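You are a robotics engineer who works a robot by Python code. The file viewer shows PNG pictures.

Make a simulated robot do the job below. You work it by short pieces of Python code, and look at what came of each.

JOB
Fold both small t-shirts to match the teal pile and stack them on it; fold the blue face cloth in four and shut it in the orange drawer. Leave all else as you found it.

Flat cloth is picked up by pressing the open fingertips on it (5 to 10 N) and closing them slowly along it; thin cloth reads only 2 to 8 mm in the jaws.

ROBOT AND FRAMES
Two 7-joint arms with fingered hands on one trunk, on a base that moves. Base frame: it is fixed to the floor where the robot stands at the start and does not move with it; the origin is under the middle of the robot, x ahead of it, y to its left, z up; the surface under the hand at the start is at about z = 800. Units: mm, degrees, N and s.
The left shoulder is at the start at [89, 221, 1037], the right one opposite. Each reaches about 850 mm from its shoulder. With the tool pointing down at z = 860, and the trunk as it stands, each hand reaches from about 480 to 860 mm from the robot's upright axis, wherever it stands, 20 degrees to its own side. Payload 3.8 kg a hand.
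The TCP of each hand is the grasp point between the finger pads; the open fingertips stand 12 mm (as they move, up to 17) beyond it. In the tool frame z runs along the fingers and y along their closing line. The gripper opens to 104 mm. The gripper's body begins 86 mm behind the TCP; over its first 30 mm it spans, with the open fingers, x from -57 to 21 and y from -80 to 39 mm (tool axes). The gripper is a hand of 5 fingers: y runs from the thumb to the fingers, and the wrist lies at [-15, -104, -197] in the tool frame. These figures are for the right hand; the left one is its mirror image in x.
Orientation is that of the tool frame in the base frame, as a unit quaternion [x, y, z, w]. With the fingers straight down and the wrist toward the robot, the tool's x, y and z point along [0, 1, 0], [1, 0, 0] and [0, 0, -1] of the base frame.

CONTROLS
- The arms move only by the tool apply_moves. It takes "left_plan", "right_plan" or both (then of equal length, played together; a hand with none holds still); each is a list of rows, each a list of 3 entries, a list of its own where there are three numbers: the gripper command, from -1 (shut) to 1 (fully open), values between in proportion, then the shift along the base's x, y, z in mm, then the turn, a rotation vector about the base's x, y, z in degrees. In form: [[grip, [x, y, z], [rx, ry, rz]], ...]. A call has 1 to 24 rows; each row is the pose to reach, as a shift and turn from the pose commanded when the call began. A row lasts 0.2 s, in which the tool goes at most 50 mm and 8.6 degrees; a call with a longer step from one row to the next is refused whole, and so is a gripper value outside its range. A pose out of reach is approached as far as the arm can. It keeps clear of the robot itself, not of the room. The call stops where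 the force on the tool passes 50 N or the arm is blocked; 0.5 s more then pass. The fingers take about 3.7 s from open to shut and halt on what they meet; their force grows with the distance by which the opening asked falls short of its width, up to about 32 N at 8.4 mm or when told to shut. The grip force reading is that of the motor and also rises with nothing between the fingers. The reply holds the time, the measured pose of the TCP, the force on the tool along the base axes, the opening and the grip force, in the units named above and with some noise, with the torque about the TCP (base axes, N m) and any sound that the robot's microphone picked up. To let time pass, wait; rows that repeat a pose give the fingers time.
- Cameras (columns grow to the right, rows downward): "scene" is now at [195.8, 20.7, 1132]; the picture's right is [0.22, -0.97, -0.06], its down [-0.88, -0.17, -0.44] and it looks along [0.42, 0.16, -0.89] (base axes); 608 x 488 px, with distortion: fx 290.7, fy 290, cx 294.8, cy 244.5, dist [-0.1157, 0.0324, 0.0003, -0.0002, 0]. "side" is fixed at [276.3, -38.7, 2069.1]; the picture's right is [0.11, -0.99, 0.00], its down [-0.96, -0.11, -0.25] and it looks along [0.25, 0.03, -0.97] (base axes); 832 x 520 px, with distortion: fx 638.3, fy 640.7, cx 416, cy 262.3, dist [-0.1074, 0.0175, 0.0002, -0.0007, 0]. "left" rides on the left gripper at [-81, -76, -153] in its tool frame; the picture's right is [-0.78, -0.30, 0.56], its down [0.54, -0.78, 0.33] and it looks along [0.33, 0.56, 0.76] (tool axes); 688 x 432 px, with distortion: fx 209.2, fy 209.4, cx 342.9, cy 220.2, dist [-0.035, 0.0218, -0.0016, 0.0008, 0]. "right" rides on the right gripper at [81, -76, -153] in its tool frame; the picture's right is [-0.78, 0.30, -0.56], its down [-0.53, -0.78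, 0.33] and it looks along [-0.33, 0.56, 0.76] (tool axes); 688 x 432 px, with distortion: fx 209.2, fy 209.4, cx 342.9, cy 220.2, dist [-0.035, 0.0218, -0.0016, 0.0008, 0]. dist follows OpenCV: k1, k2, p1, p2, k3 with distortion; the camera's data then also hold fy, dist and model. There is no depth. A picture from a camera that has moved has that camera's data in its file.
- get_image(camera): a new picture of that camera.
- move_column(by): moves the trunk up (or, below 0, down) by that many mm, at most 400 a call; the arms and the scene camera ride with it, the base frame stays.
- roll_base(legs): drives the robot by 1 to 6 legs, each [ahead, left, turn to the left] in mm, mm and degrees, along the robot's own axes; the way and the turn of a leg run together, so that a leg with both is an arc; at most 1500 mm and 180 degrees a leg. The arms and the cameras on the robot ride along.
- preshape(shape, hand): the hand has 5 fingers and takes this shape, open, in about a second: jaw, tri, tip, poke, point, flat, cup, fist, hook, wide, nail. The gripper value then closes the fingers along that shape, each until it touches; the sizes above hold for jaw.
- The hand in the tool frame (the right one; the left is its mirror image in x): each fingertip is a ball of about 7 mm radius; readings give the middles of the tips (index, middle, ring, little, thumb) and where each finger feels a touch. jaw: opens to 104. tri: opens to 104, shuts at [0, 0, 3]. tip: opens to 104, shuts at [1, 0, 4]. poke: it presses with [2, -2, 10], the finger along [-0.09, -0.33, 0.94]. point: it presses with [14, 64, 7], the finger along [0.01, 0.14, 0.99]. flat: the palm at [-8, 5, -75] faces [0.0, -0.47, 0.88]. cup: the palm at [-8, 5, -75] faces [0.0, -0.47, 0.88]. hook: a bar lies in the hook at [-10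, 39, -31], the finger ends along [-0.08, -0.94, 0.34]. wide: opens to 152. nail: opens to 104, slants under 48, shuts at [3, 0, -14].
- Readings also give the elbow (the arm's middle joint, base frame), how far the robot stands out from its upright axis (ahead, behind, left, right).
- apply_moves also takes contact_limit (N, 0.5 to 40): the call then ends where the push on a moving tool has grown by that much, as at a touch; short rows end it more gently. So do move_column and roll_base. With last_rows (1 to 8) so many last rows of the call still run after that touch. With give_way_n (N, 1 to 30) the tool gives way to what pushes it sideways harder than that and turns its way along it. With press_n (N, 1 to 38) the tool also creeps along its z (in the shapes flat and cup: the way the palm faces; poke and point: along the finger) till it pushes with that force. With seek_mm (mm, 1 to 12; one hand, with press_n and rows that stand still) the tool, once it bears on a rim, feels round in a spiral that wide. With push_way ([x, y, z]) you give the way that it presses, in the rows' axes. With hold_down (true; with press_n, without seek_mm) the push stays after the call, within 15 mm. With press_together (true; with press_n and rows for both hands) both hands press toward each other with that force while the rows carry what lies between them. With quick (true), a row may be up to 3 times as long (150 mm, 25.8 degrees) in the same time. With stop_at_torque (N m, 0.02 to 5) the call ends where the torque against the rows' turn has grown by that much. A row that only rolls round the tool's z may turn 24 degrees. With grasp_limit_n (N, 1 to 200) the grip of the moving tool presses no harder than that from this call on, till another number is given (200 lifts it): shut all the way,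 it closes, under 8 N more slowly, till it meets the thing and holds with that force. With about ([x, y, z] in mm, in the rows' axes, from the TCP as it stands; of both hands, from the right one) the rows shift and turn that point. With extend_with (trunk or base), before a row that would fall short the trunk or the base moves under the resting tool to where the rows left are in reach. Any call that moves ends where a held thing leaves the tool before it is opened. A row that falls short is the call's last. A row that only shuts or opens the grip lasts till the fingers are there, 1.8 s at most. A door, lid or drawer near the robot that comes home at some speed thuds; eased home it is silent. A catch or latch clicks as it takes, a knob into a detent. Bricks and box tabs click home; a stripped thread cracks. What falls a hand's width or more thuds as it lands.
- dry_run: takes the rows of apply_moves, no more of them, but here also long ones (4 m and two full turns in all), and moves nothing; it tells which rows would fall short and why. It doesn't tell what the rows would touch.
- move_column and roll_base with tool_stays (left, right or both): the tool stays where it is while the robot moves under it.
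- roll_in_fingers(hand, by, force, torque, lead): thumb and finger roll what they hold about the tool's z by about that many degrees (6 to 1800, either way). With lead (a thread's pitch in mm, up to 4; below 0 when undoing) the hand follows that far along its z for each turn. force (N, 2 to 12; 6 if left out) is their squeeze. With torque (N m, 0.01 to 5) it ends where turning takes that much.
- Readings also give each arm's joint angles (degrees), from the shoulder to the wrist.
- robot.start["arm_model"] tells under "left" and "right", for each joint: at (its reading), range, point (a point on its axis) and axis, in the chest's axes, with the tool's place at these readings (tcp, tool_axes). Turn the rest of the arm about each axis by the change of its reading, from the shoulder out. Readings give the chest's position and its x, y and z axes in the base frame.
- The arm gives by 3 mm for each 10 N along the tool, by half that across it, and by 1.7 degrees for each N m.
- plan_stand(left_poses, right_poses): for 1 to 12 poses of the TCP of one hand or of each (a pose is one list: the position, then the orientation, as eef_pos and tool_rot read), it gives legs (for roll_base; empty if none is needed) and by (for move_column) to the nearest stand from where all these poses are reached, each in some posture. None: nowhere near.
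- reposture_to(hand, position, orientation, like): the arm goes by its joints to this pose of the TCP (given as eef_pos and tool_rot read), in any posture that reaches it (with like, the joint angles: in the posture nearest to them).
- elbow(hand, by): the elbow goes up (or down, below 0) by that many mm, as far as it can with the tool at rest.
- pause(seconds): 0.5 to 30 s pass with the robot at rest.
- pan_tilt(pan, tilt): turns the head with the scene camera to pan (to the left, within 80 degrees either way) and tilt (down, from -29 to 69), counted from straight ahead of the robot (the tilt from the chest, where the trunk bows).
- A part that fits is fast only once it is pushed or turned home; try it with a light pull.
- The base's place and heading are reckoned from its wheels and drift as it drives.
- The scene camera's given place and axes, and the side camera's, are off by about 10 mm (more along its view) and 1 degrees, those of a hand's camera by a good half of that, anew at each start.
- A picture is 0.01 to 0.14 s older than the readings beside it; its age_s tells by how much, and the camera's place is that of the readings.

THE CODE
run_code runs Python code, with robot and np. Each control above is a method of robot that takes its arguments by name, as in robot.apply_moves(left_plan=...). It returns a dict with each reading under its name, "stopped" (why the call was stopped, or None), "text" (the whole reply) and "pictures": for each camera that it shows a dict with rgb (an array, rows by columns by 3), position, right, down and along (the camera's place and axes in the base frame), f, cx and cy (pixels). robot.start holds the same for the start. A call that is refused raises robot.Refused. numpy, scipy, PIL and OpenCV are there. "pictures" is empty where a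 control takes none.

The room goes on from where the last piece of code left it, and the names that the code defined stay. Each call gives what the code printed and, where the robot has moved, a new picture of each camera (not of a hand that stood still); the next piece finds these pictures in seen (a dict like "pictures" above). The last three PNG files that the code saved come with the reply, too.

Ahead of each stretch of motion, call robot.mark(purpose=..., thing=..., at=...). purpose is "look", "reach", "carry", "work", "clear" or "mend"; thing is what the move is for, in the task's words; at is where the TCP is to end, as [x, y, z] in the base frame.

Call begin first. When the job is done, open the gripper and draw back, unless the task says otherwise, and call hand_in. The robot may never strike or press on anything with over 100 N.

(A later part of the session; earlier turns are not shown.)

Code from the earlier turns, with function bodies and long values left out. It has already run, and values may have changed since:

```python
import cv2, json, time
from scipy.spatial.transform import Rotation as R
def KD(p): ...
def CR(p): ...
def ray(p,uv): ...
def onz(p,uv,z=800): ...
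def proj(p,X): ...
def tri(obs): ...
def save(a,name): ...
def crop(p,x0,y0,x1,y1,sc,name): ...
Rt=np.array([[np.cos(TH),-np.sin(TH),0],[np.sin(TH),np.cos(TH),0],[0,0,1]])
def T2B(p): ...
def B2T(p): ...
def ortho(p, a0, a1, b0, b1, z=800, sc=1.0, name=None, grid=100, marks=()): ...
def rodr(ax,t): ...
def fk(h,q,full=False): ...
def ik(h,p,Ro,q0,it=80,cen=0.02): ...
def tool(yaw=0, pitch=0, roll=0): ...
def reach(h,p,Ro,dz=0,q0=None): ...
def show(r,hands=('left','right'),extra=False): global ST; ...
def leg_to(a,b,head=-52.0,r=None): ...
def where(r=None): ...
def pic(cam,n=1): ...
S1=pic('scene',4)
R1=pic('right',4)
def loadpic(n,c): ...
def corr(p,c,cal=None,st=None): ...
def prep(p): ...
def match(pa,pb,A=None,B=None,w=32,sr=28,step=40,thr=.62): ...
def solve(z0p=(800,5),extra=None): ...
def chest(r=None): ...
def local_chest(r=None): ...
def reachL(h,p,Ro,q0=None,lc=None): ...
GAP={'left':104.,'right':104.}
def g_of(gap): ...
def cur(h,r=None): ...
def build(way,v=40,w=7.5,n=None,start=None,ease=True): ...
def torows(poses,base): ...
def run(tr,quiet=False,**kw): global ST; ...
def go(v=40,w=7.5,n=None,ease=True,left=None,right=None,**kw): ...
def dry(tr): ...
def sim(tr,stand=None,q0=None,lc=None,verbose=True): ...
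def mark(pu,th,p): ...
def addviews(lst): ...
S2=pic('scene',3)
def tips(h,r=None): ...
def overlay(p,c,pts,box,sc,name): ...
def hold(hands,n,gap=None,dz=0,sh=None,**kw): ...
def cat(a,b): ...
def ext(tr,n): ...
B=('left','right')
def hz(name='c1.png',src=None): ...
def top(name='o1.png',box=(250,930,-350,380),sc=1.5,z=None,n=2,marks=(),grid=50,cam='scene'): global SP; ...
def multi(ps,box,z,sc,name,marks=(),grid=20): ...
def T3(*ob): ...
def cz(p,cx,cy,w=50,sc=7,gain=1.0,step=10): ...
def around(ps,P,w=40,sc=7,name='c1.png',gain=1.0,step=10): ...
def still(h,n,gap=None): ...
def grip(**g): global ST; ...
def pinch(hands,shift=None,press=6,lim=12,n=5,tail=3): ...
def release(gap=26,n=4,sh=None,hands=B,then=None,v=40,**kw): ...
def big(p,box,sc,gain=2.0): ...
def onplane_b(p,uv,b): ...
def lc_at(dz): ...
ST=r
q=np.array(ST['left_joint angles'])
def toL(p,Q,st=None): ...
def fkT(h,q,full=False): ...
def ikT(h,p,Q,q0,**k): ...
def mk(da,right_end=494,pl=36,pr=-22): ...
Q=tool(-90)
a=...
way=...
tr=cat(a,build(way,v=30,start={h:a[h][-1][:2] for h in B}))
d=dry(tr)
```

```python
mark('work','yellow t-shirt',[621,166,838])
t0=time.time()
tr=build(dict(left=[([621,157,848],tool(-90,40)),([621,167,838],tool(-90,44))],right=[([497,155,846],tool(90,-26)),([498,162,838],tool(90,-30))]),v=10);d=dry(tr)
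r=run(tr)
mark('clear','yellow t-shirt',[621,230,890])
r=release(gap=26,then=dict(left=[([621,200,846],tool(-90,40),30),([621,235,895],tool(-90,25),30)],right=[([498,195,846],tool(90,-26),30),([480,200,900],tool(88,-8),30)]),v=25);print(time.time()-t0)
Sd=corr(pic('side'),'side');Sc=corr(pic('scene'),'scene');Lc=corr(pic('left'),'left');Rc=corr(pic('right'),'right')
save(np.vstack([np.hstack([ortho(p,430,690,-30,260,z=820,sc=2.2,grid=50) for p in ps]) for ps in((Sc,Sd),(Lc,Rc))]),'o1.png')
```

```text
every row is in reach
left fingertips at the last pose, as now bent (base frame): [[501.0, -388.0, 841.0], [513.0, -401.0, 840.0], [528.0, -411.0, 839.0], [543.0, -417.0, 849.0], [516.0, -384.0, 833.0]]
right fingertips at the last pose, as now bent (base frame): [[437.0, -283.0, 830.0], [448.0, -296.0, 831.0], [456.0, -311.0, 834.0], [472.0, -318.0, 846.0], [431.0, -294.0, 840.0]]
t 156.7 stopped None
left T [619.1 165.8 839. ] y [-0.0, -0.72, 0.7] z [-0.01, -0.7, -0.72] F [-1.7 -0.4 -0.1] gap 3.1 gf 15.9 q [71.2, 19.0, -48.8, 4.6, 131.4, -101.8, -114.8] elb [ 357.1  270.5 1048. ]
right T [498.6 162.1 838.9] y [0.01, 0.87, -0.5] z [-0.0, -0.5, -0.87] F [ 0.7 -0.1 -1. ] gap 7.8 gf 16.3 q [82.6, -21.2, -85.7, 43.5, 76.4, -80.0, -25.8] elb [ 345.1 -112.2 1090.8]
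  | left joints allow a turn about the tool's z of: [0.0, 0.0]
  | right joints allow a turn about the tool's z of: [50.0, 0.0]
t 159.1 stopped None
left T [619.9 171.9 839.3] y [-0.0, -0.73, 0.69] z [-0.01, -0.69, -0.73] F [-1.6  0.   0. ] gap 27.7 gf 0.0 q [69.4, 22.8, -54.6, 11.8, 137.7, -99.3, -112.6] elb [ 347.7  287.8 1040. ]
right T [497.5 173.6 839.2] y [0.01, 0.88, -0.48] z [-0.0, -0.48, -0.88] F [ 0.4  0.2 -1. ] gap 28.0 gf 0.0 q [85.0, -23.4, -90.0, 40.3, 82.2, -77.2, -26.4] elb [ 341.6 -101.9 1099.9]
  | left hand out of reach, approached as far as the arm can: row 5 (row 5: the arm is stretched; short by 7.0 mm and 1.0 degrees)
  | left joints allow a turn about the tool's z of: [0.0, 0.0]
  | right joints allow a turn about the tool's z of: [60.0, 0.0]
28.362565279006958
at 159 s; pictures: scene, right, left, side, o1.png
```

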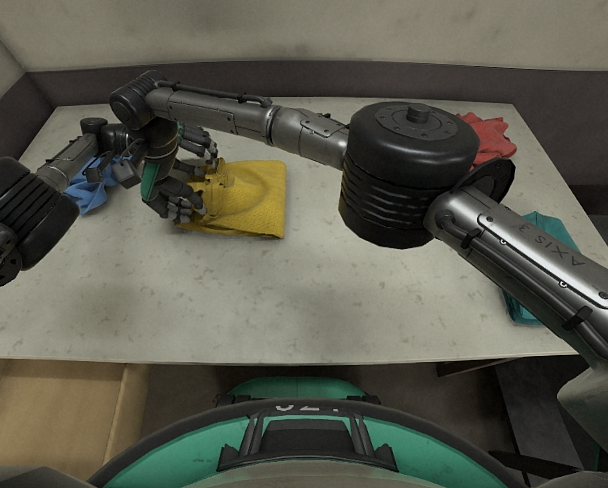

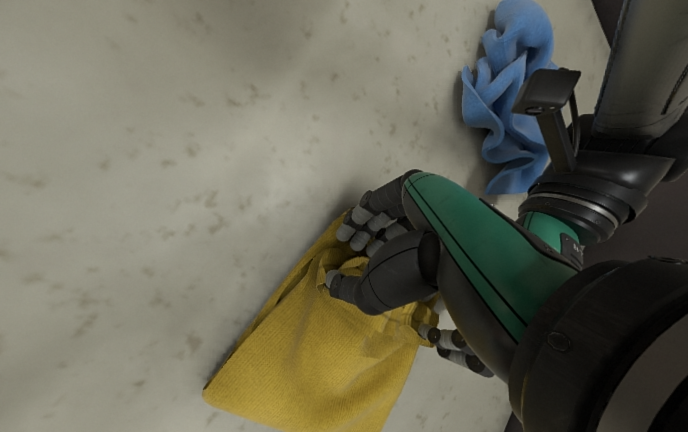

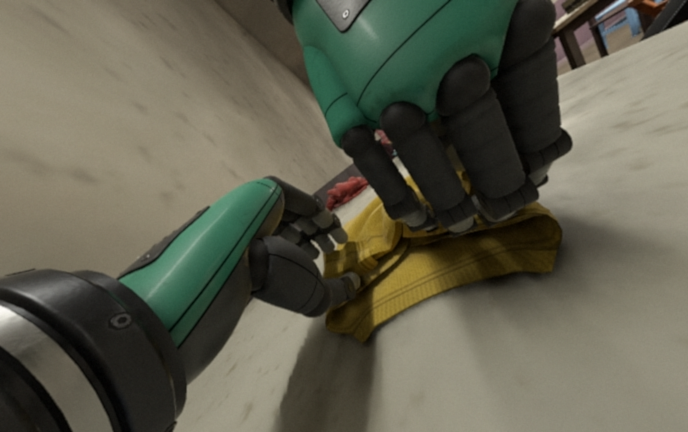

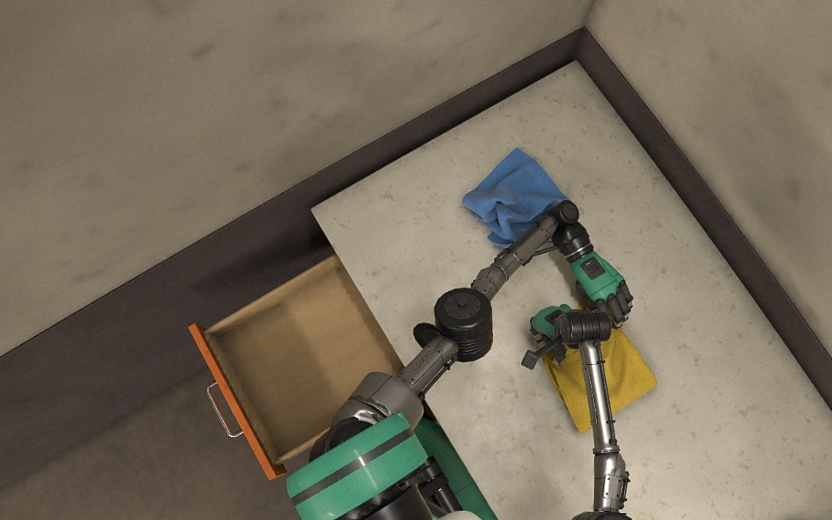

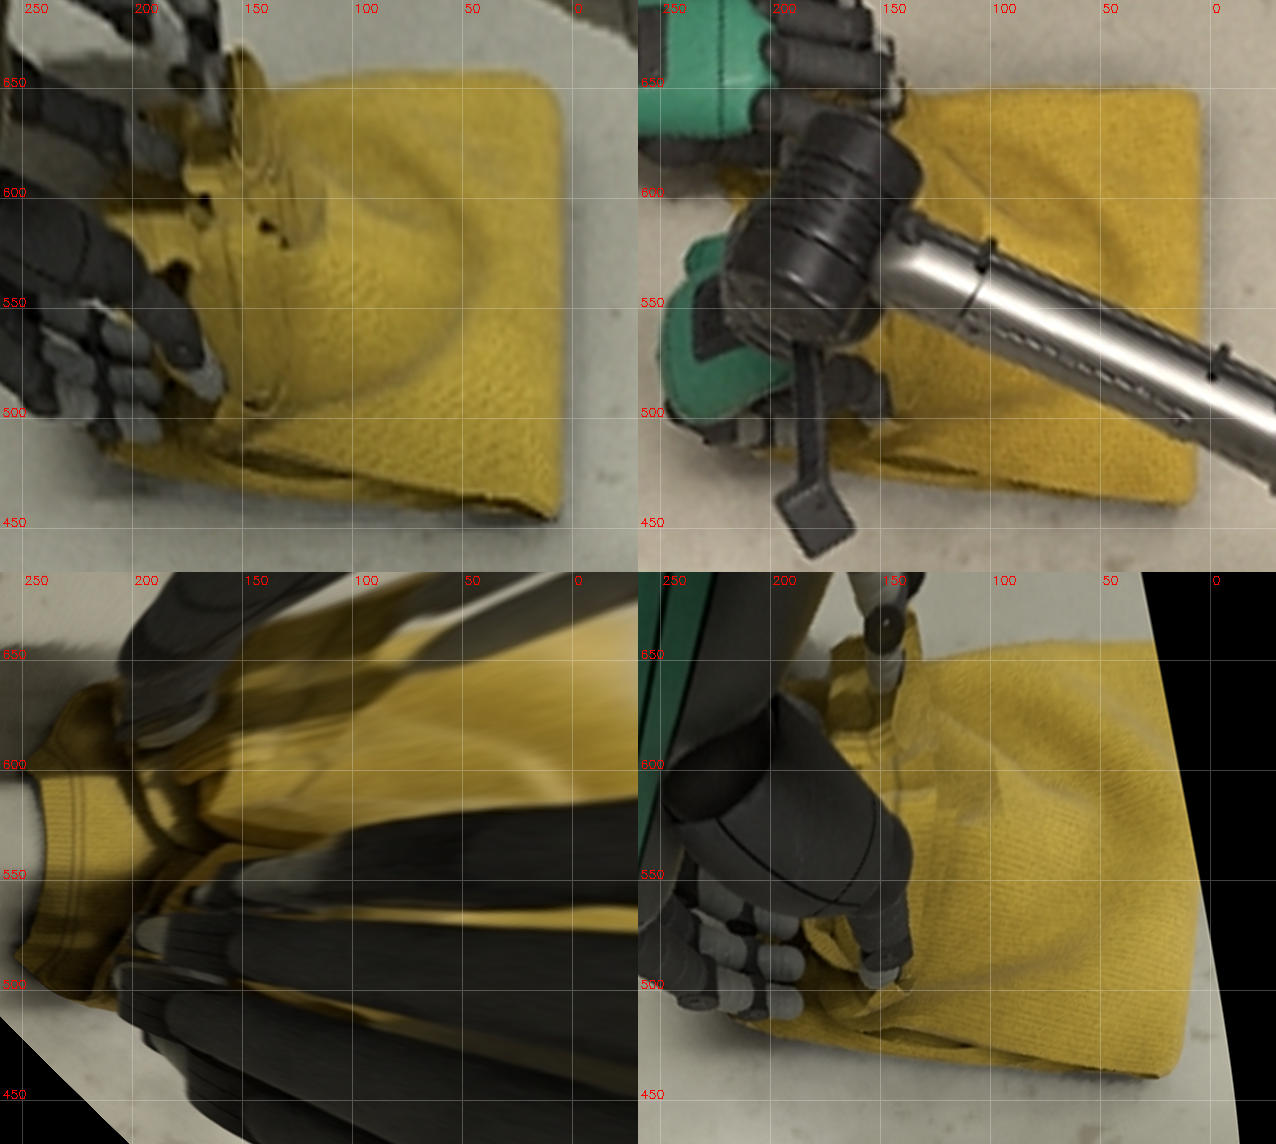

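```python
GAP.update(left=28,right=28)
tr=build(dict(left=[([617,186,837],tool(-90,37)),([615,205,835],tool(-90,28)),([612,241,831],tool(-90,14)),([600,245,885],tool(-90,5))],
              right=[([498,188,838],tool(90,-24)),([498,206,836],tool(90,-17)),([498,236,832],tool(90,-4)),([470,200,895],tool(85,0))]),v=22,w=6)
d=dry(tr)
if 'every row' in d['text']:
    mark('work','yellow t-shirt',[612,241,831])
    t0=time.time();r=run(tr);print(time.time()-t0)
    Sd=corr(pic('side'),'side');Sc=corr(pic('scene'),'scene');Lc=corr(pic('left'),'left');Rc=corr(pic('right'),'right')
    save(np.vstack([np.hstack([ortho(p,430,690,-30,260,z=820,sc=2.2,grid=50) for p in ps]) for ps in((Sc,Sd),(Lc,Rc))]),'o1.png')
```

```text
every row is in reach
left fingertips at the last pose, as now bent (base frame): [[543.0, -329.0, 882.0], [554.0, -342.0, 882.0], [563.0, -355.0, 886.0], [572.0, -368.0, 899.0], [580.0, -308.0, 880.0]]
right fingertips at the last pose, as now bent (base frame): [[462.0, -230.0, 892.0], [470.0, -245.0, 892.0], [480.0, -259.0, 895.0], [490.0, -270.0, 908.0], [429.0, -259.0, 892.0]]
t 162.1 stopped None
left T [599.7 245.9 885.1] y [0.0, -1.0, 0.09] z [0.0, -0.09, -1.0] F [-2.1 -0.5  0. ] gap 28.3 gf 0.1 q [70.7, 50.2, -59.9, 66.1, 112.4, -82.7, -80.8] elb [ 286.5  405.6 1076.8]
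right T [470.  200.7 894.9] y [0.08, 1.0, 0.01] z [0.0, 0.01, -1.0] F [ 0.2  0.6 -0.6] gap 28.6 gf 0.1 q [84.4, 0.7, -86.1, 79.2, 82.1, -54.2, -9.6] elb [ 375.3 -219.7 1093. ]
  | left joints allow a turn about the tool's z of: [90.0, -240.0]
  | right joints allow a turn about the tool's z of: [100.0, -50.0]
6.826668977737427
at 162 s; pictures: scene, right, left, side, o1.png
```

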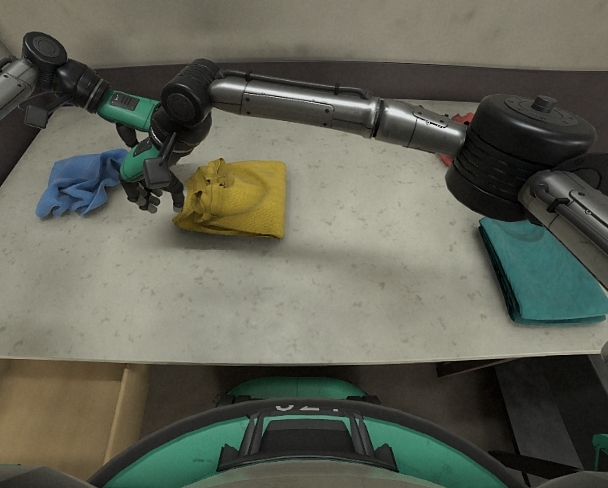

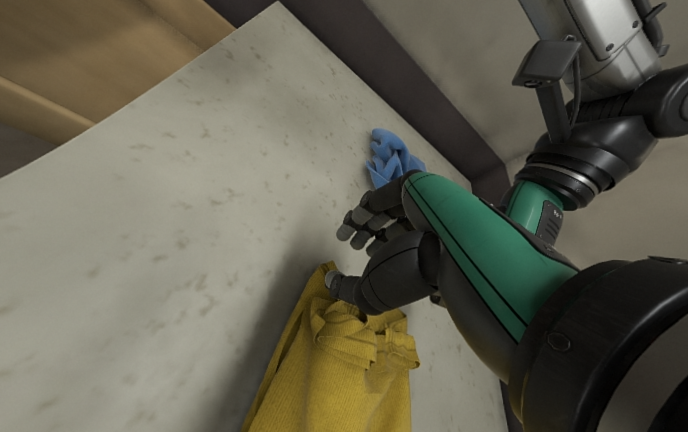

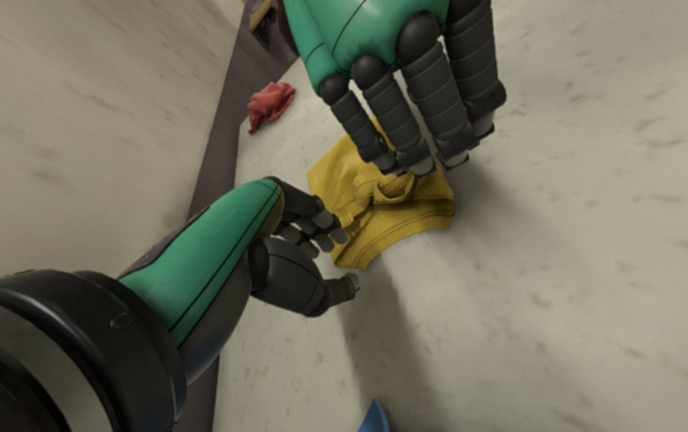

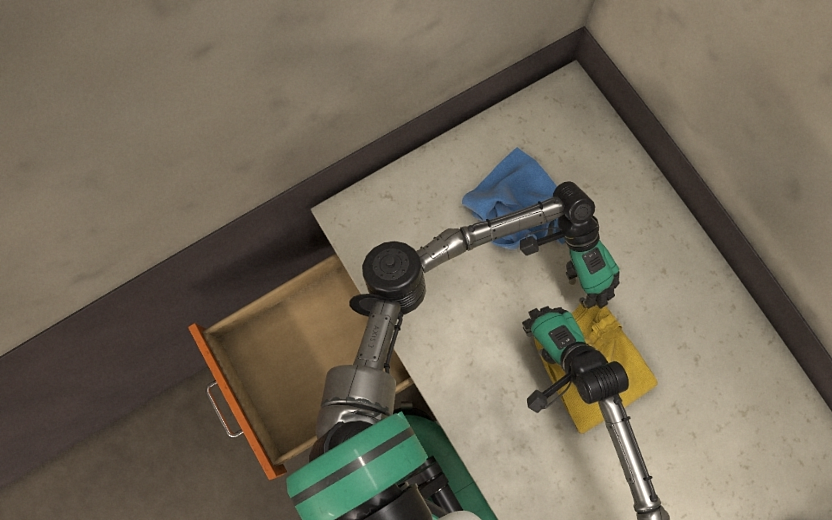

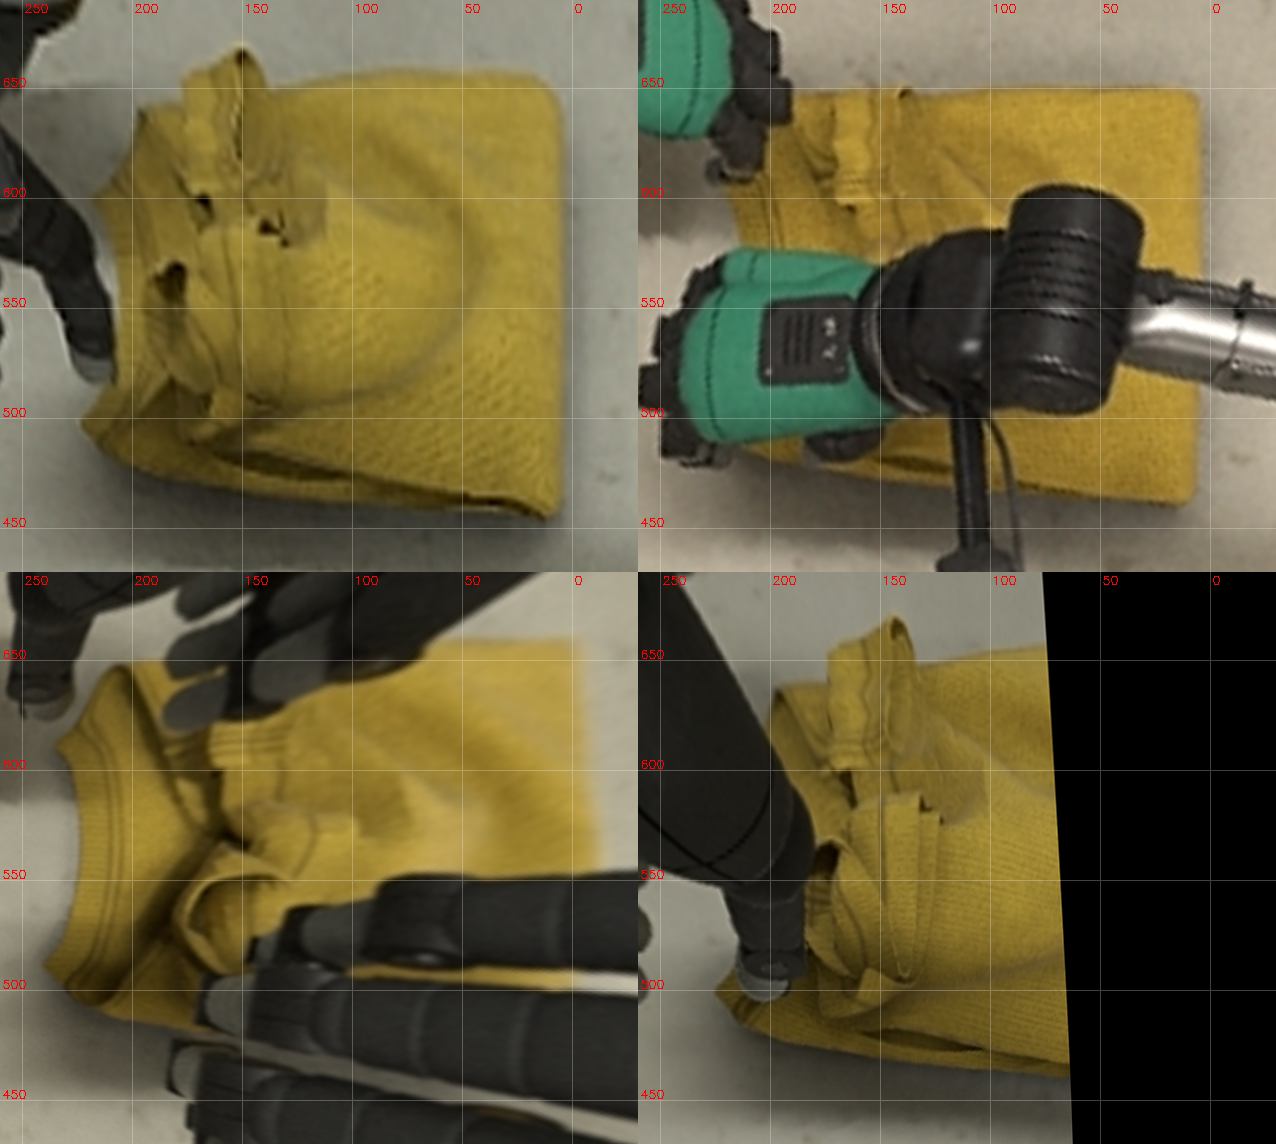

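```python
def TO(z,*ob):
    return T3(*[(p,proj(p,T2B([a,b,z]))) for p,(a,b) in ob])
print('far corner',TO(820,(Sc,(667,150)),(Sd,(650,140)),(Rc,(668,143))))
print('mid edge',TO(820,(Sc,(586,136)),(Rc,(586,130))))
print('near end',TO(820,(Sc,(505,143)),(Rc,(507,138))))
print('loop',TO(820,(Sc,(567,178)),(Rc,(565,172))))
print('fold far',TO(820,(Sc,(655,12)),(Sd,(647,7))))
save(np.hstack([cz(Rc,362,345,65,6),cz(Sc,212,195,43,9)[:780]]) if False else cz(Rc,362,345,65,7),'c1.png');save(cz(Sc,215,195,50,9),'c2.png');save(cz(Lc,385,205,70,6),'c3.png')
```

```text
far corner (array([642.2, 141.5, 841.5]), [0.9, 0.7, 1.0])
mid edge (array([570.1, 130.1, 837.5]), [0.1, 0.1])
near end (array([499.3, 138.6, 830.6]), [2.0, 2.0])
loop (array([545.7, 167.5, 844.2]), [0.1, 0.1])
fold far (array([642.1,  10. , 832.7]), [1.3, 1.3])
at 162 s; pictures: c1.png, c2.png, c3.png
```

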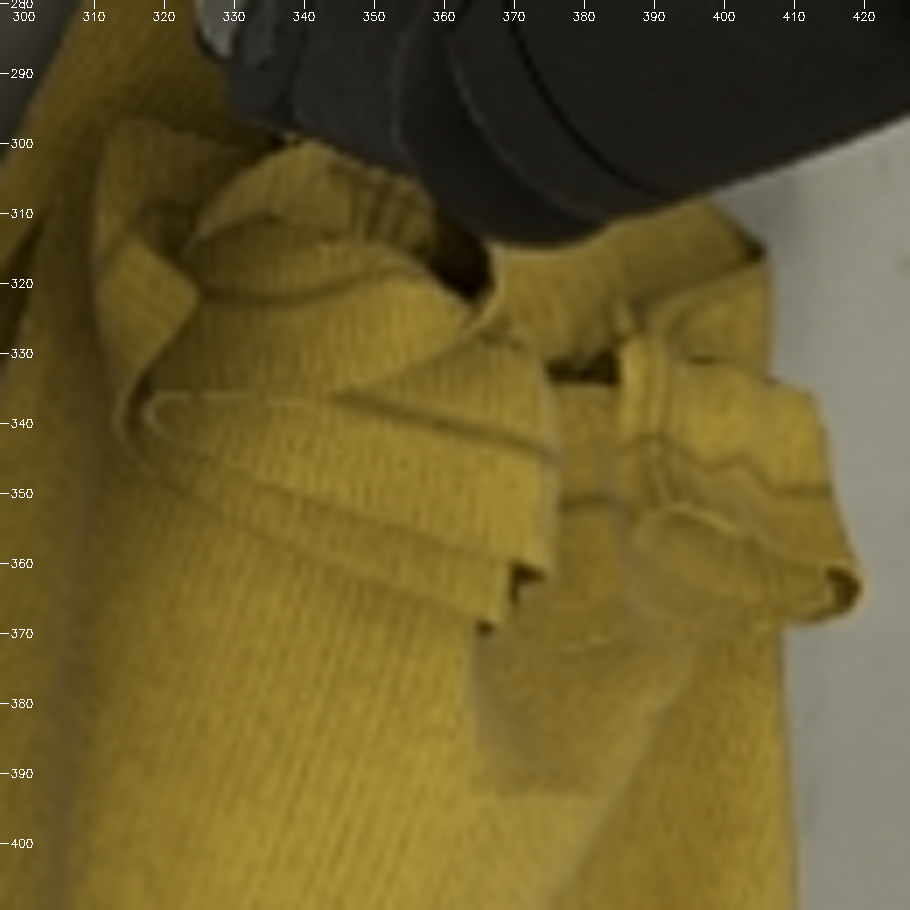

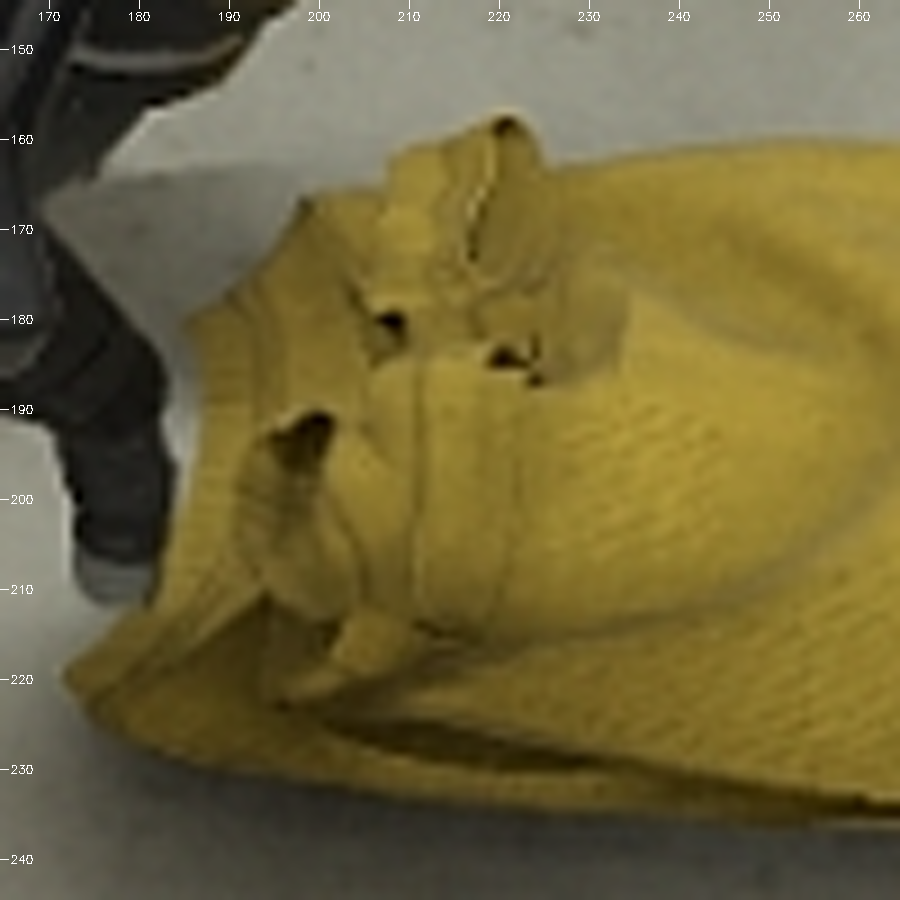

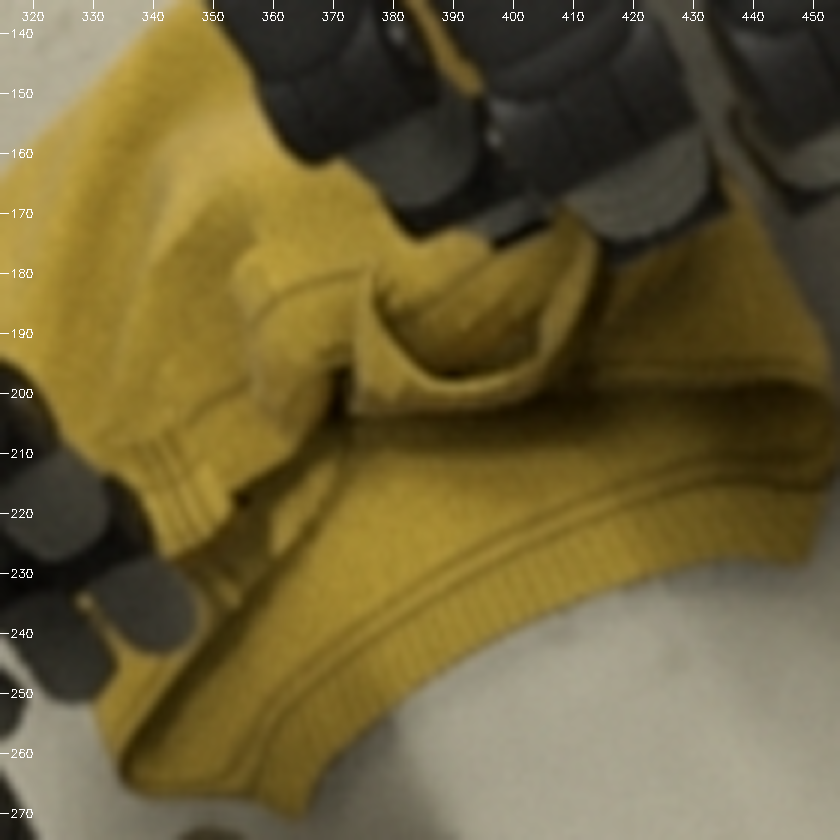

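```python
tr=build(dict(left=[([590,200,900],tool(-90,0),36),([570,90,895],tool(-90,-6),44),([555,22,862],tool(-90,-12),44)],
              right=[([450,80,925],tool(75)),([430,-100,950],tool(55)),([430,-280,965],tool(35))]),v=44)
sim(tr);d=dry(tr)
if 'every row' in d['text']:
    mark('reach','yellow t-shirt',[555,22,862])
    t0=time.time();r=run(tr);print(time.time()-t0)
    Lc=corr(pic('left'),'left');Sc=corr(pic('scene',2),'scene');Rc=corr(pic('right',2),'right')
    multi([Lc,Sc],(440,680,-50,250),815,2.2,'o1.png',marks=tips('left'),grid=50)
```

```text
left bad [] of 13 elbow min 1062 margin 31 q [ 75.  30. -72.  85.  86. -75. -40.]
right bad [] of 13 elbow min 1077 margin 6 q [ 73.  98. -65. 137.  89. -51.   5.]
every row is in reach
left fingertips at the last pose, as now bent (base frame): [[340.0, -430.0, 853.0], [350.0, -444.0, 853.0], [359.0, -458.0, 857.0], [365.0, -474.0, 868.0], [376.0, -410.0, 863.0]]
right fingertips at the last pose, as now bent (base frame): [[66.0, -512.0, 962.0], [61.0, -528.0, 962.0], [56.0, -544.0, 965.0], [54.0, -559.0, 978.0], [23.0, -505.0, 963.0]]
t 165.2 stopped None
left T [555.   22.  861.8] y [-0.0, -0.98, -0.21] z [0.0, 0.21, -0.98] F [-1.8 -0.6  0.3] gap 43.7 gf 0.0 q [77.2, 31.1, -75.4, 85.2, 88.3, -72.9, -40.4] elb [ 344.8  323.1 1073. ]
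right T [ 429.3 -280.5  965.3] y [0.81, 0.58, -0.0] z [-0.0, 0.0, -1.0] F [ 0.4  0.3 -0.3] gap 28.6 gf 0.1 q [84.0, 97.5, -76.1, 136.7, 89.2, -52.4, 4.5] elb [  80.1 -537.2 1167.2]
  | left joints allow a turn about the tool's z of: [90.0, -210.0]
  | right joints allow a turn about the tool's z of: [20.0, -190.0]
2.3315303325653076
at 165 s; pictures: scene, right, left, side, o1.png
```

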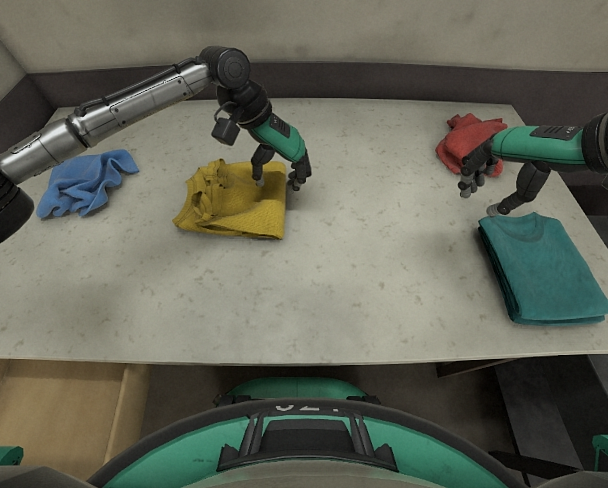

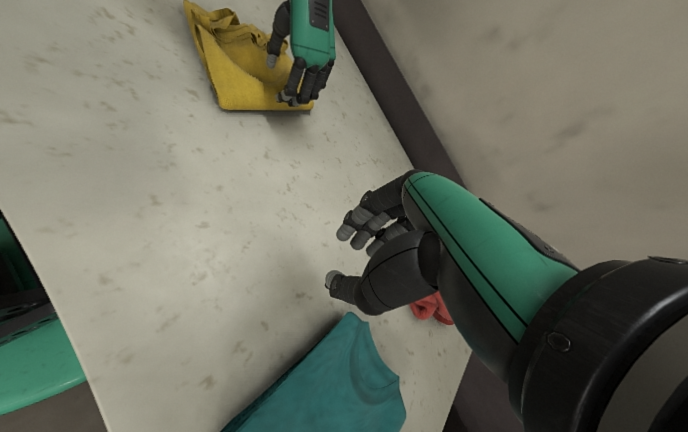

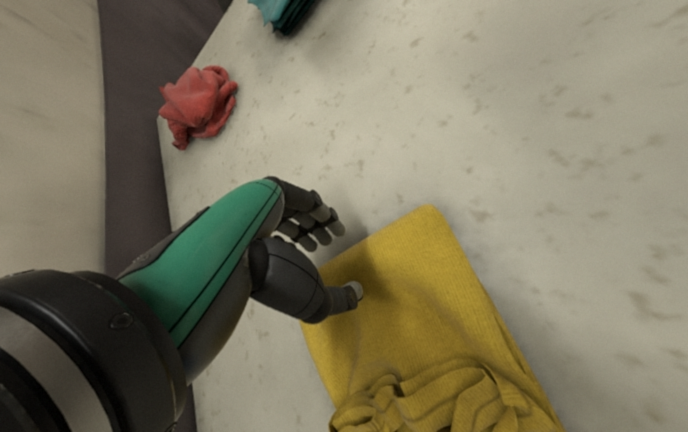

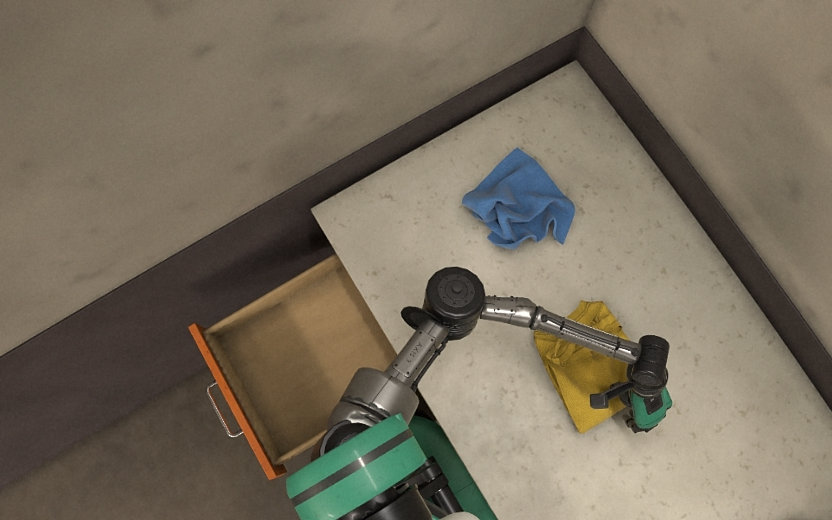

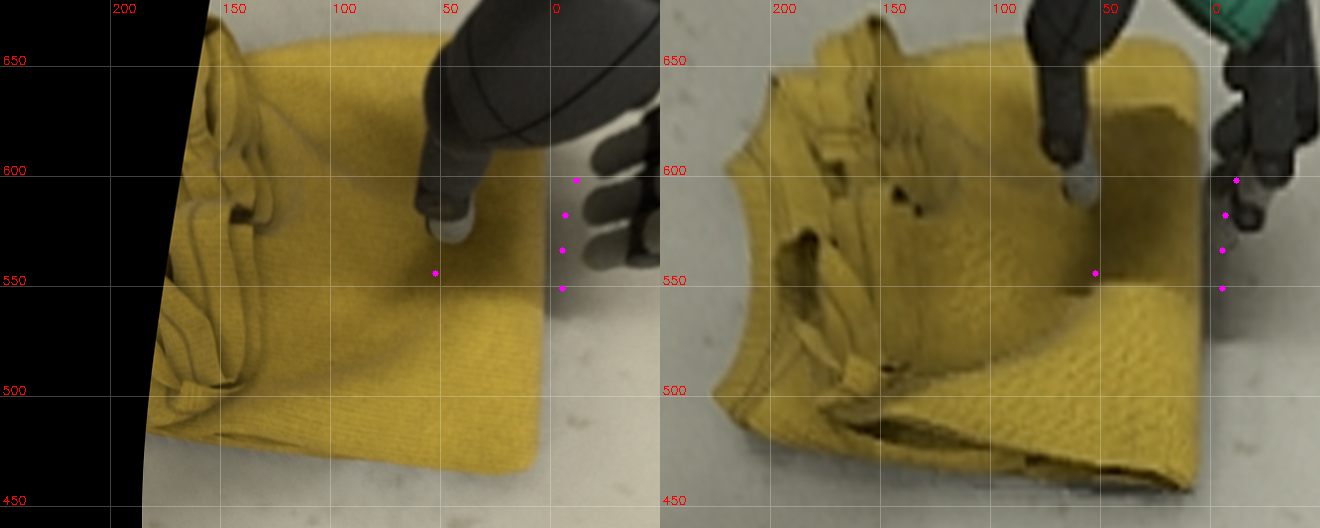

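```python
ps=[corr(S1,'scene'),corr(loadpic(57,'left'),'left'),corr(loadpic(135,'left'),'left')]
save(np.hstack([ortho(p,-1300,900,-2000,300,z=0,sc=.25,grid=200) for p in ps]),'o1.png')
save(big(corr(loadpic(57,'left'),'left'),(380,0,688,200),4,1.6),'c1.png')
save(big(ps[0],(300,100,608,440),3,1.8),'c2.png')
```

```text
at 165 s; pictures: o1.png, c1.png, c2.png
```

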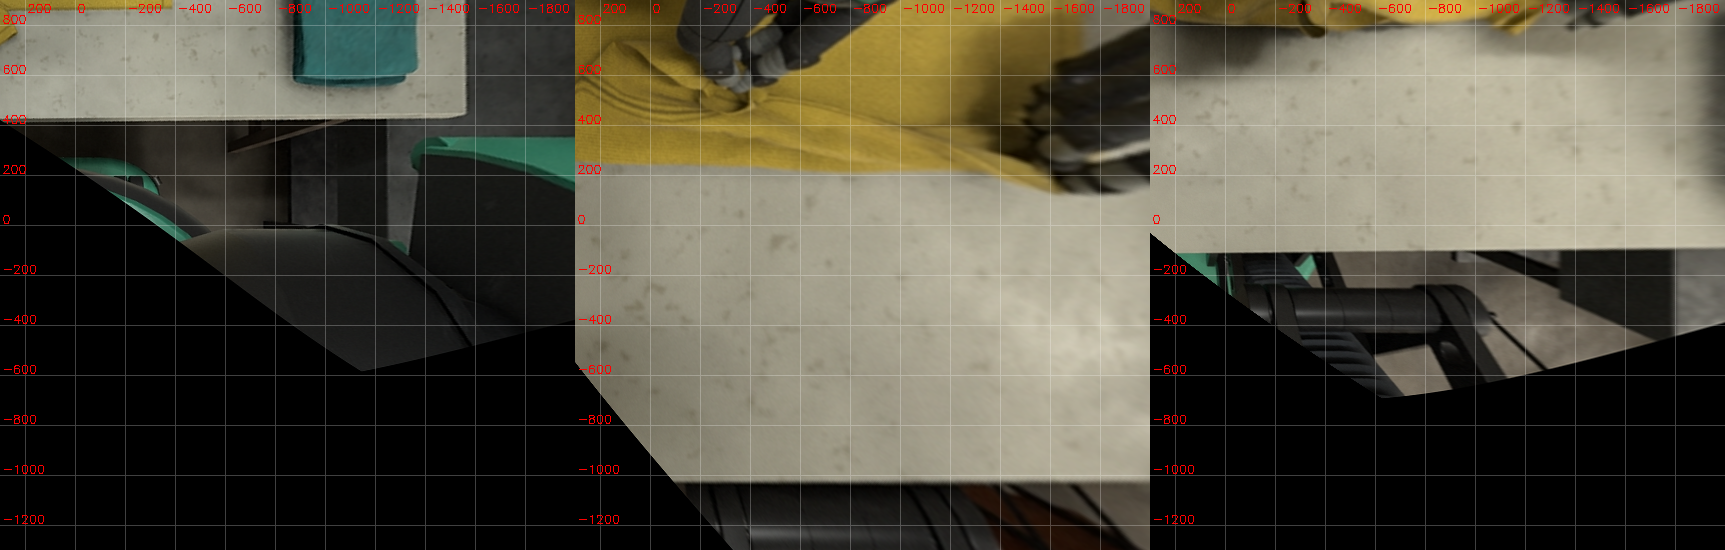

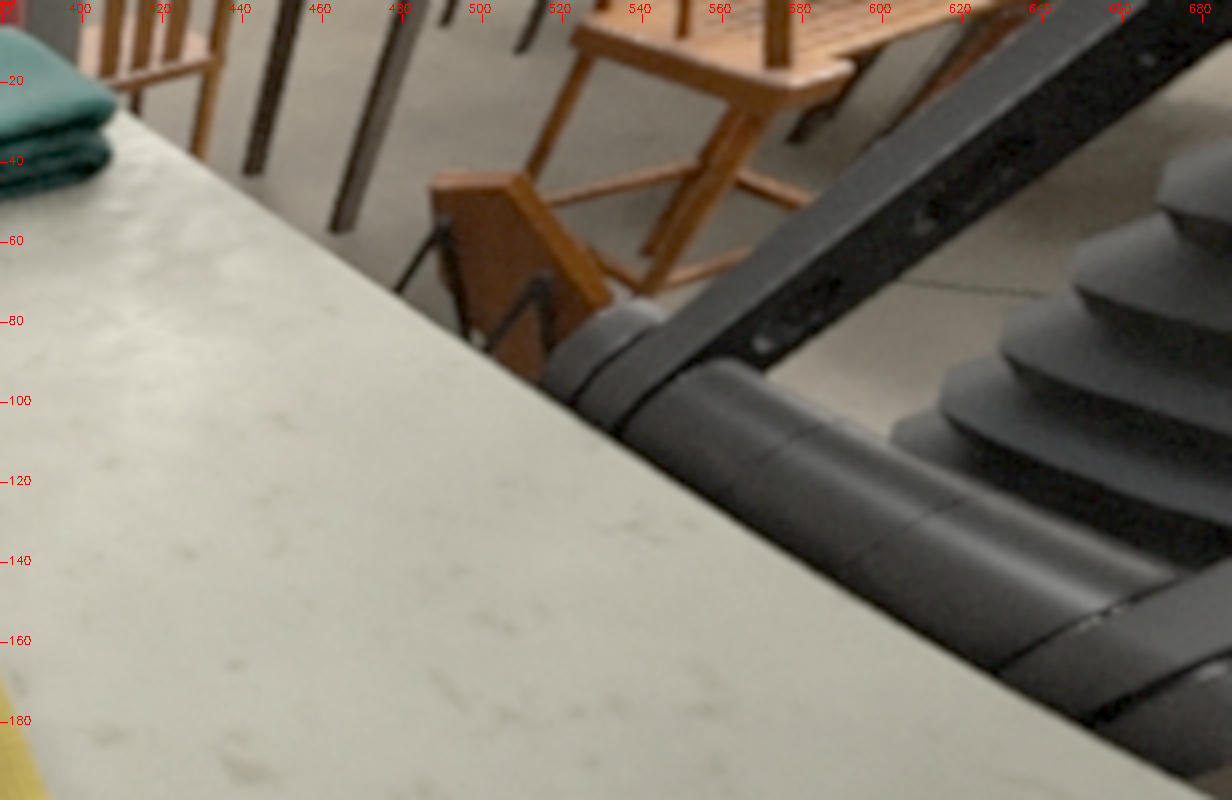

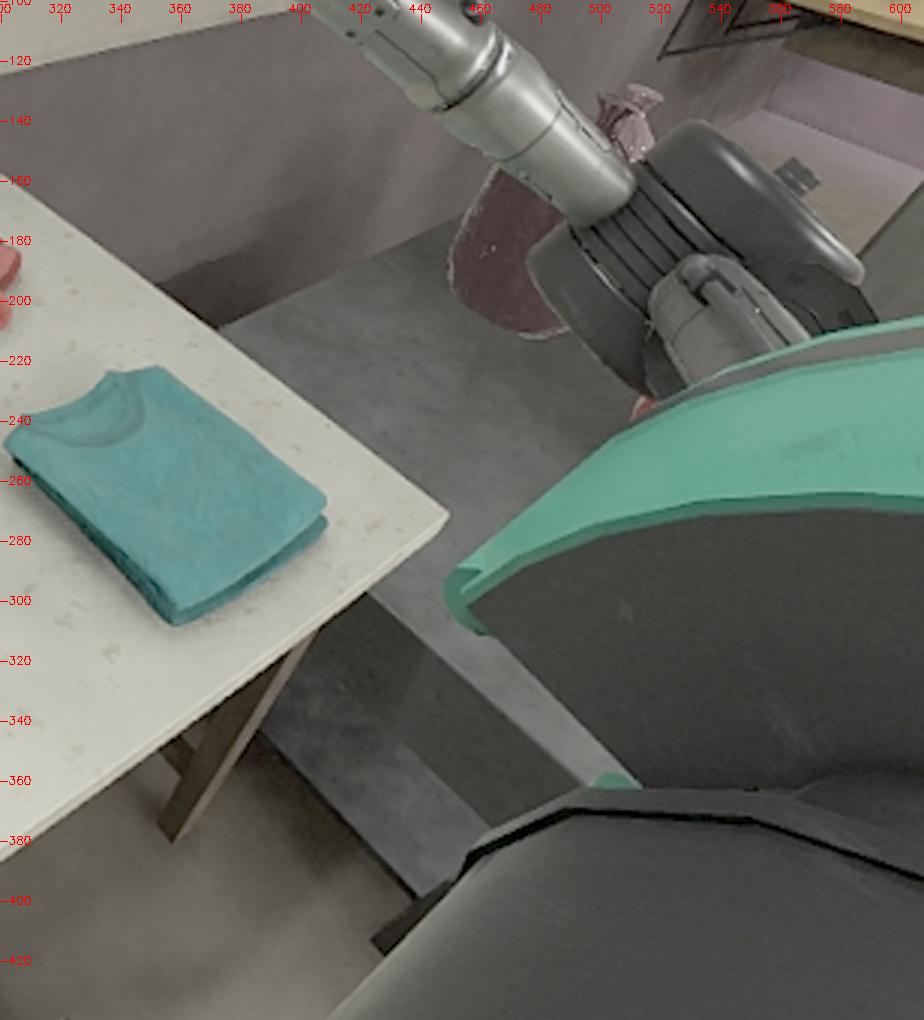

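```python
S1c=corr(S1,'scene');R1c=corr(R1,'right');S2c=corr(S2,'scene')
for z in(835,845):
    save(np.hstack([ortho(p,260,540,-580,-340,z=z,sc=1.8,grid=50) for p in(S1c,Sc,Rc,R1c)]),'o%d.png'%z)
save(np.hstack([big(Rc,(220,300,420,432),4,1.6),big(corr(loadpic(57,'left'),'left'),(300,0,432,66),8,1.6)[:528,:700]]),'c1.png')
```

```text
at 165 s; pictures: o835.png, o845.png, c1.png
```

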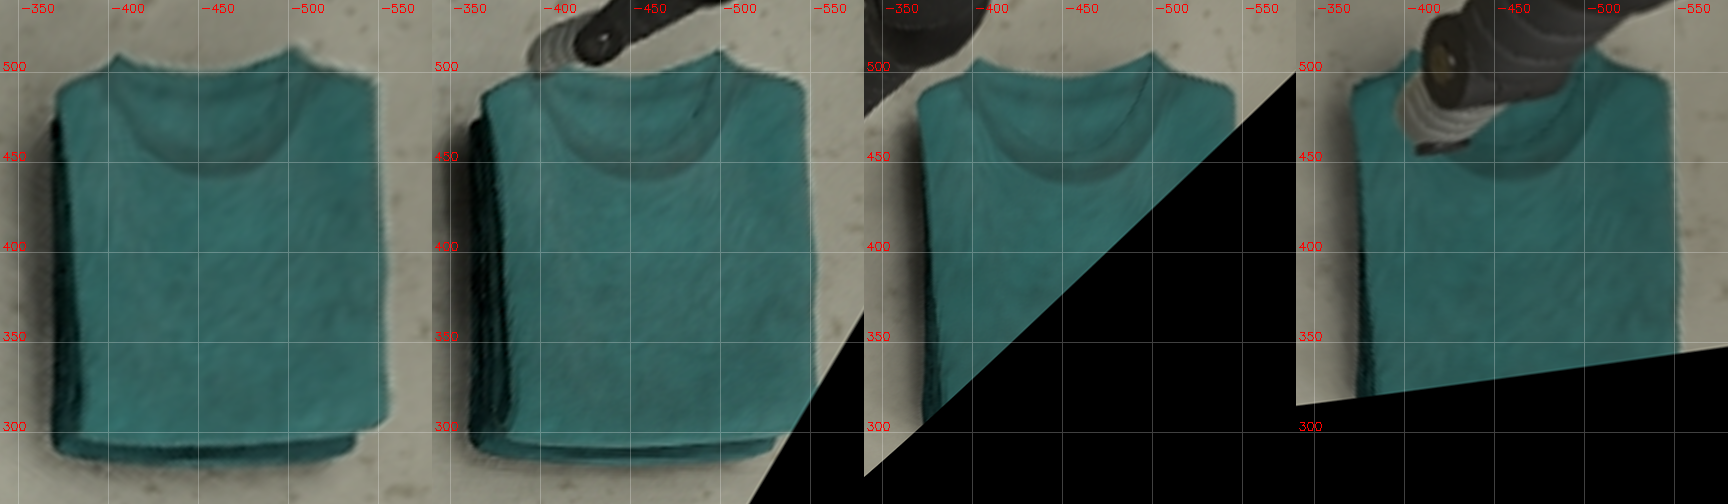

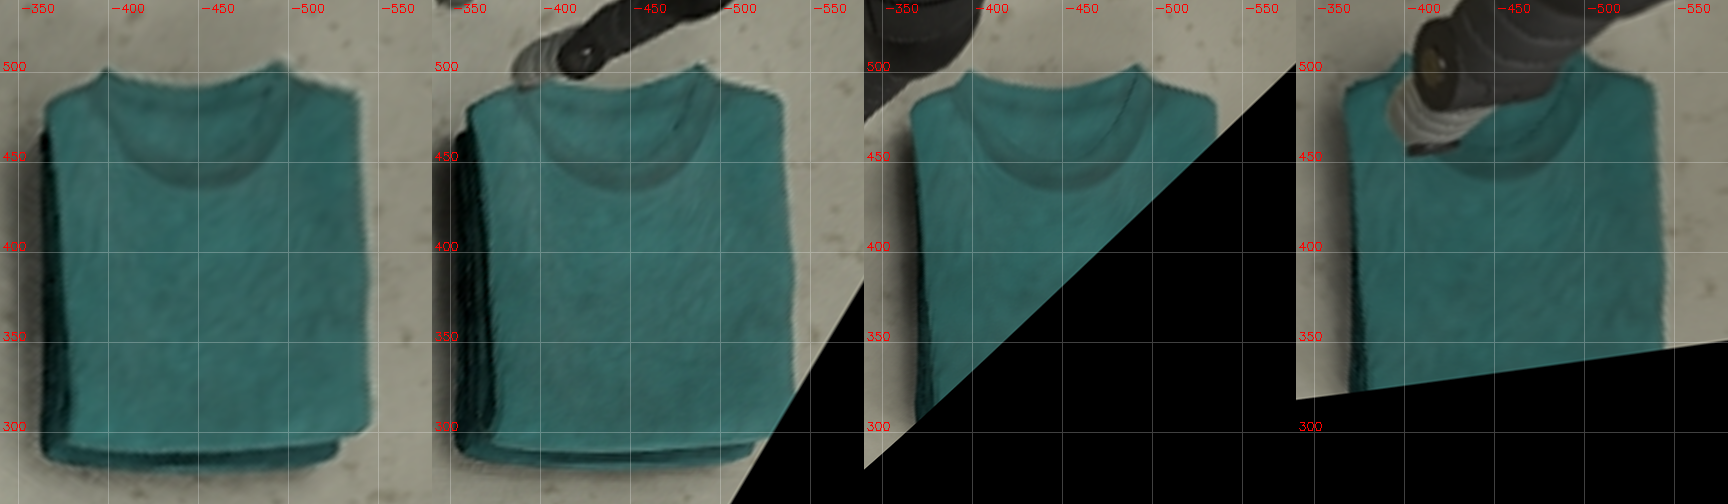

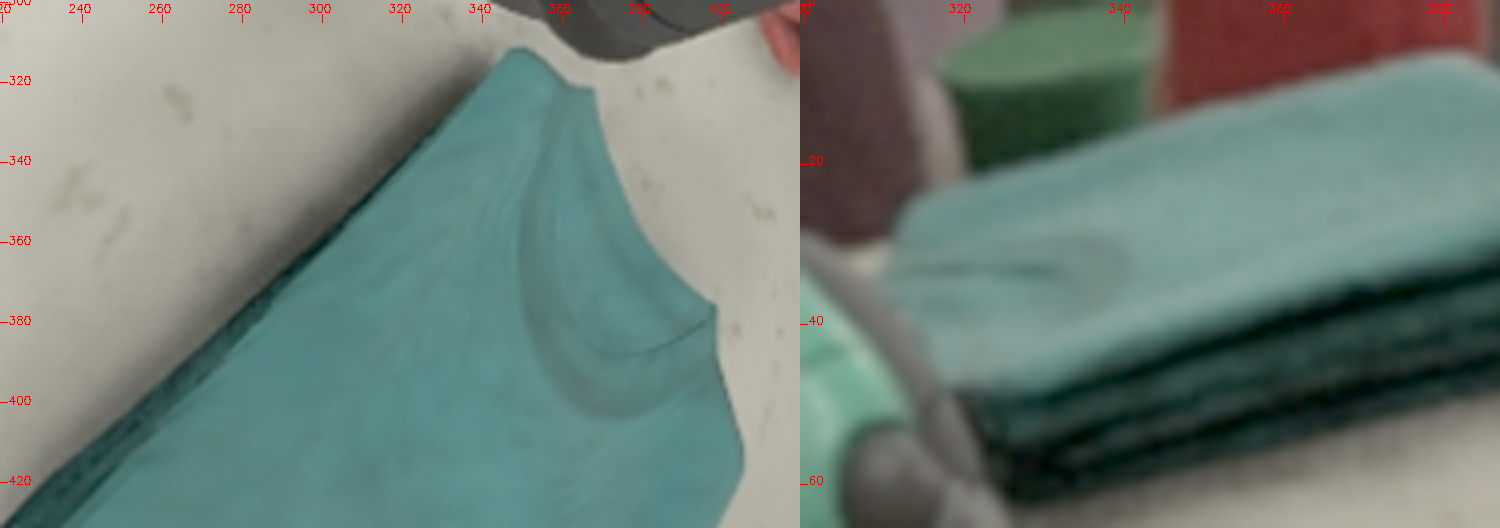

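```python
mark('reach','yellow t-shirt',[555,22,820])
t0=time.time()
r=go(n=4,left=[([555,20,824],)],quiet=True)
r=pinch(('left',),shift={'left':-12},n=8,press=6,lim=16)
print(time.time()-t0,r['left_fingertips']);hz()
```

```text
pressed [('left', array([554.6,  20. , 818.3]), 5.3)]
t 170.1 stopped None
left T [555.6  33.4 814.8] y [-0.0, -0.98, -0.2] z [0.0, 0.2, -0.98] F [-1.7 -2.3  6.6] gap 8.7 gf 15.7 q [72.5, 31.7, -76.0, 82.9, 86.4, -68.8, -44.4] elb [ 335.9  326.4 1053. ]
  | left_mean force: [-2.94, -0.41, 5.86]
  | left_touch: [[-8.8, 11.6, 11.3], -, -, -, -]
  | right_mean force: [0.4, 0.04, -0.43]
  | left joints allow a turn about the tool's z of: [80.0, -220.0]
33.06899309158325 [[-6.2, 11.0, 4.0], [9.3, 9.5, 1.9], [26.5, 7.5, 1.0], [42.7, 7.7, -12.2], [-1.1, -2.9, -0.6]]
at 170 s; pictures: scene, left, side, c1.png
```

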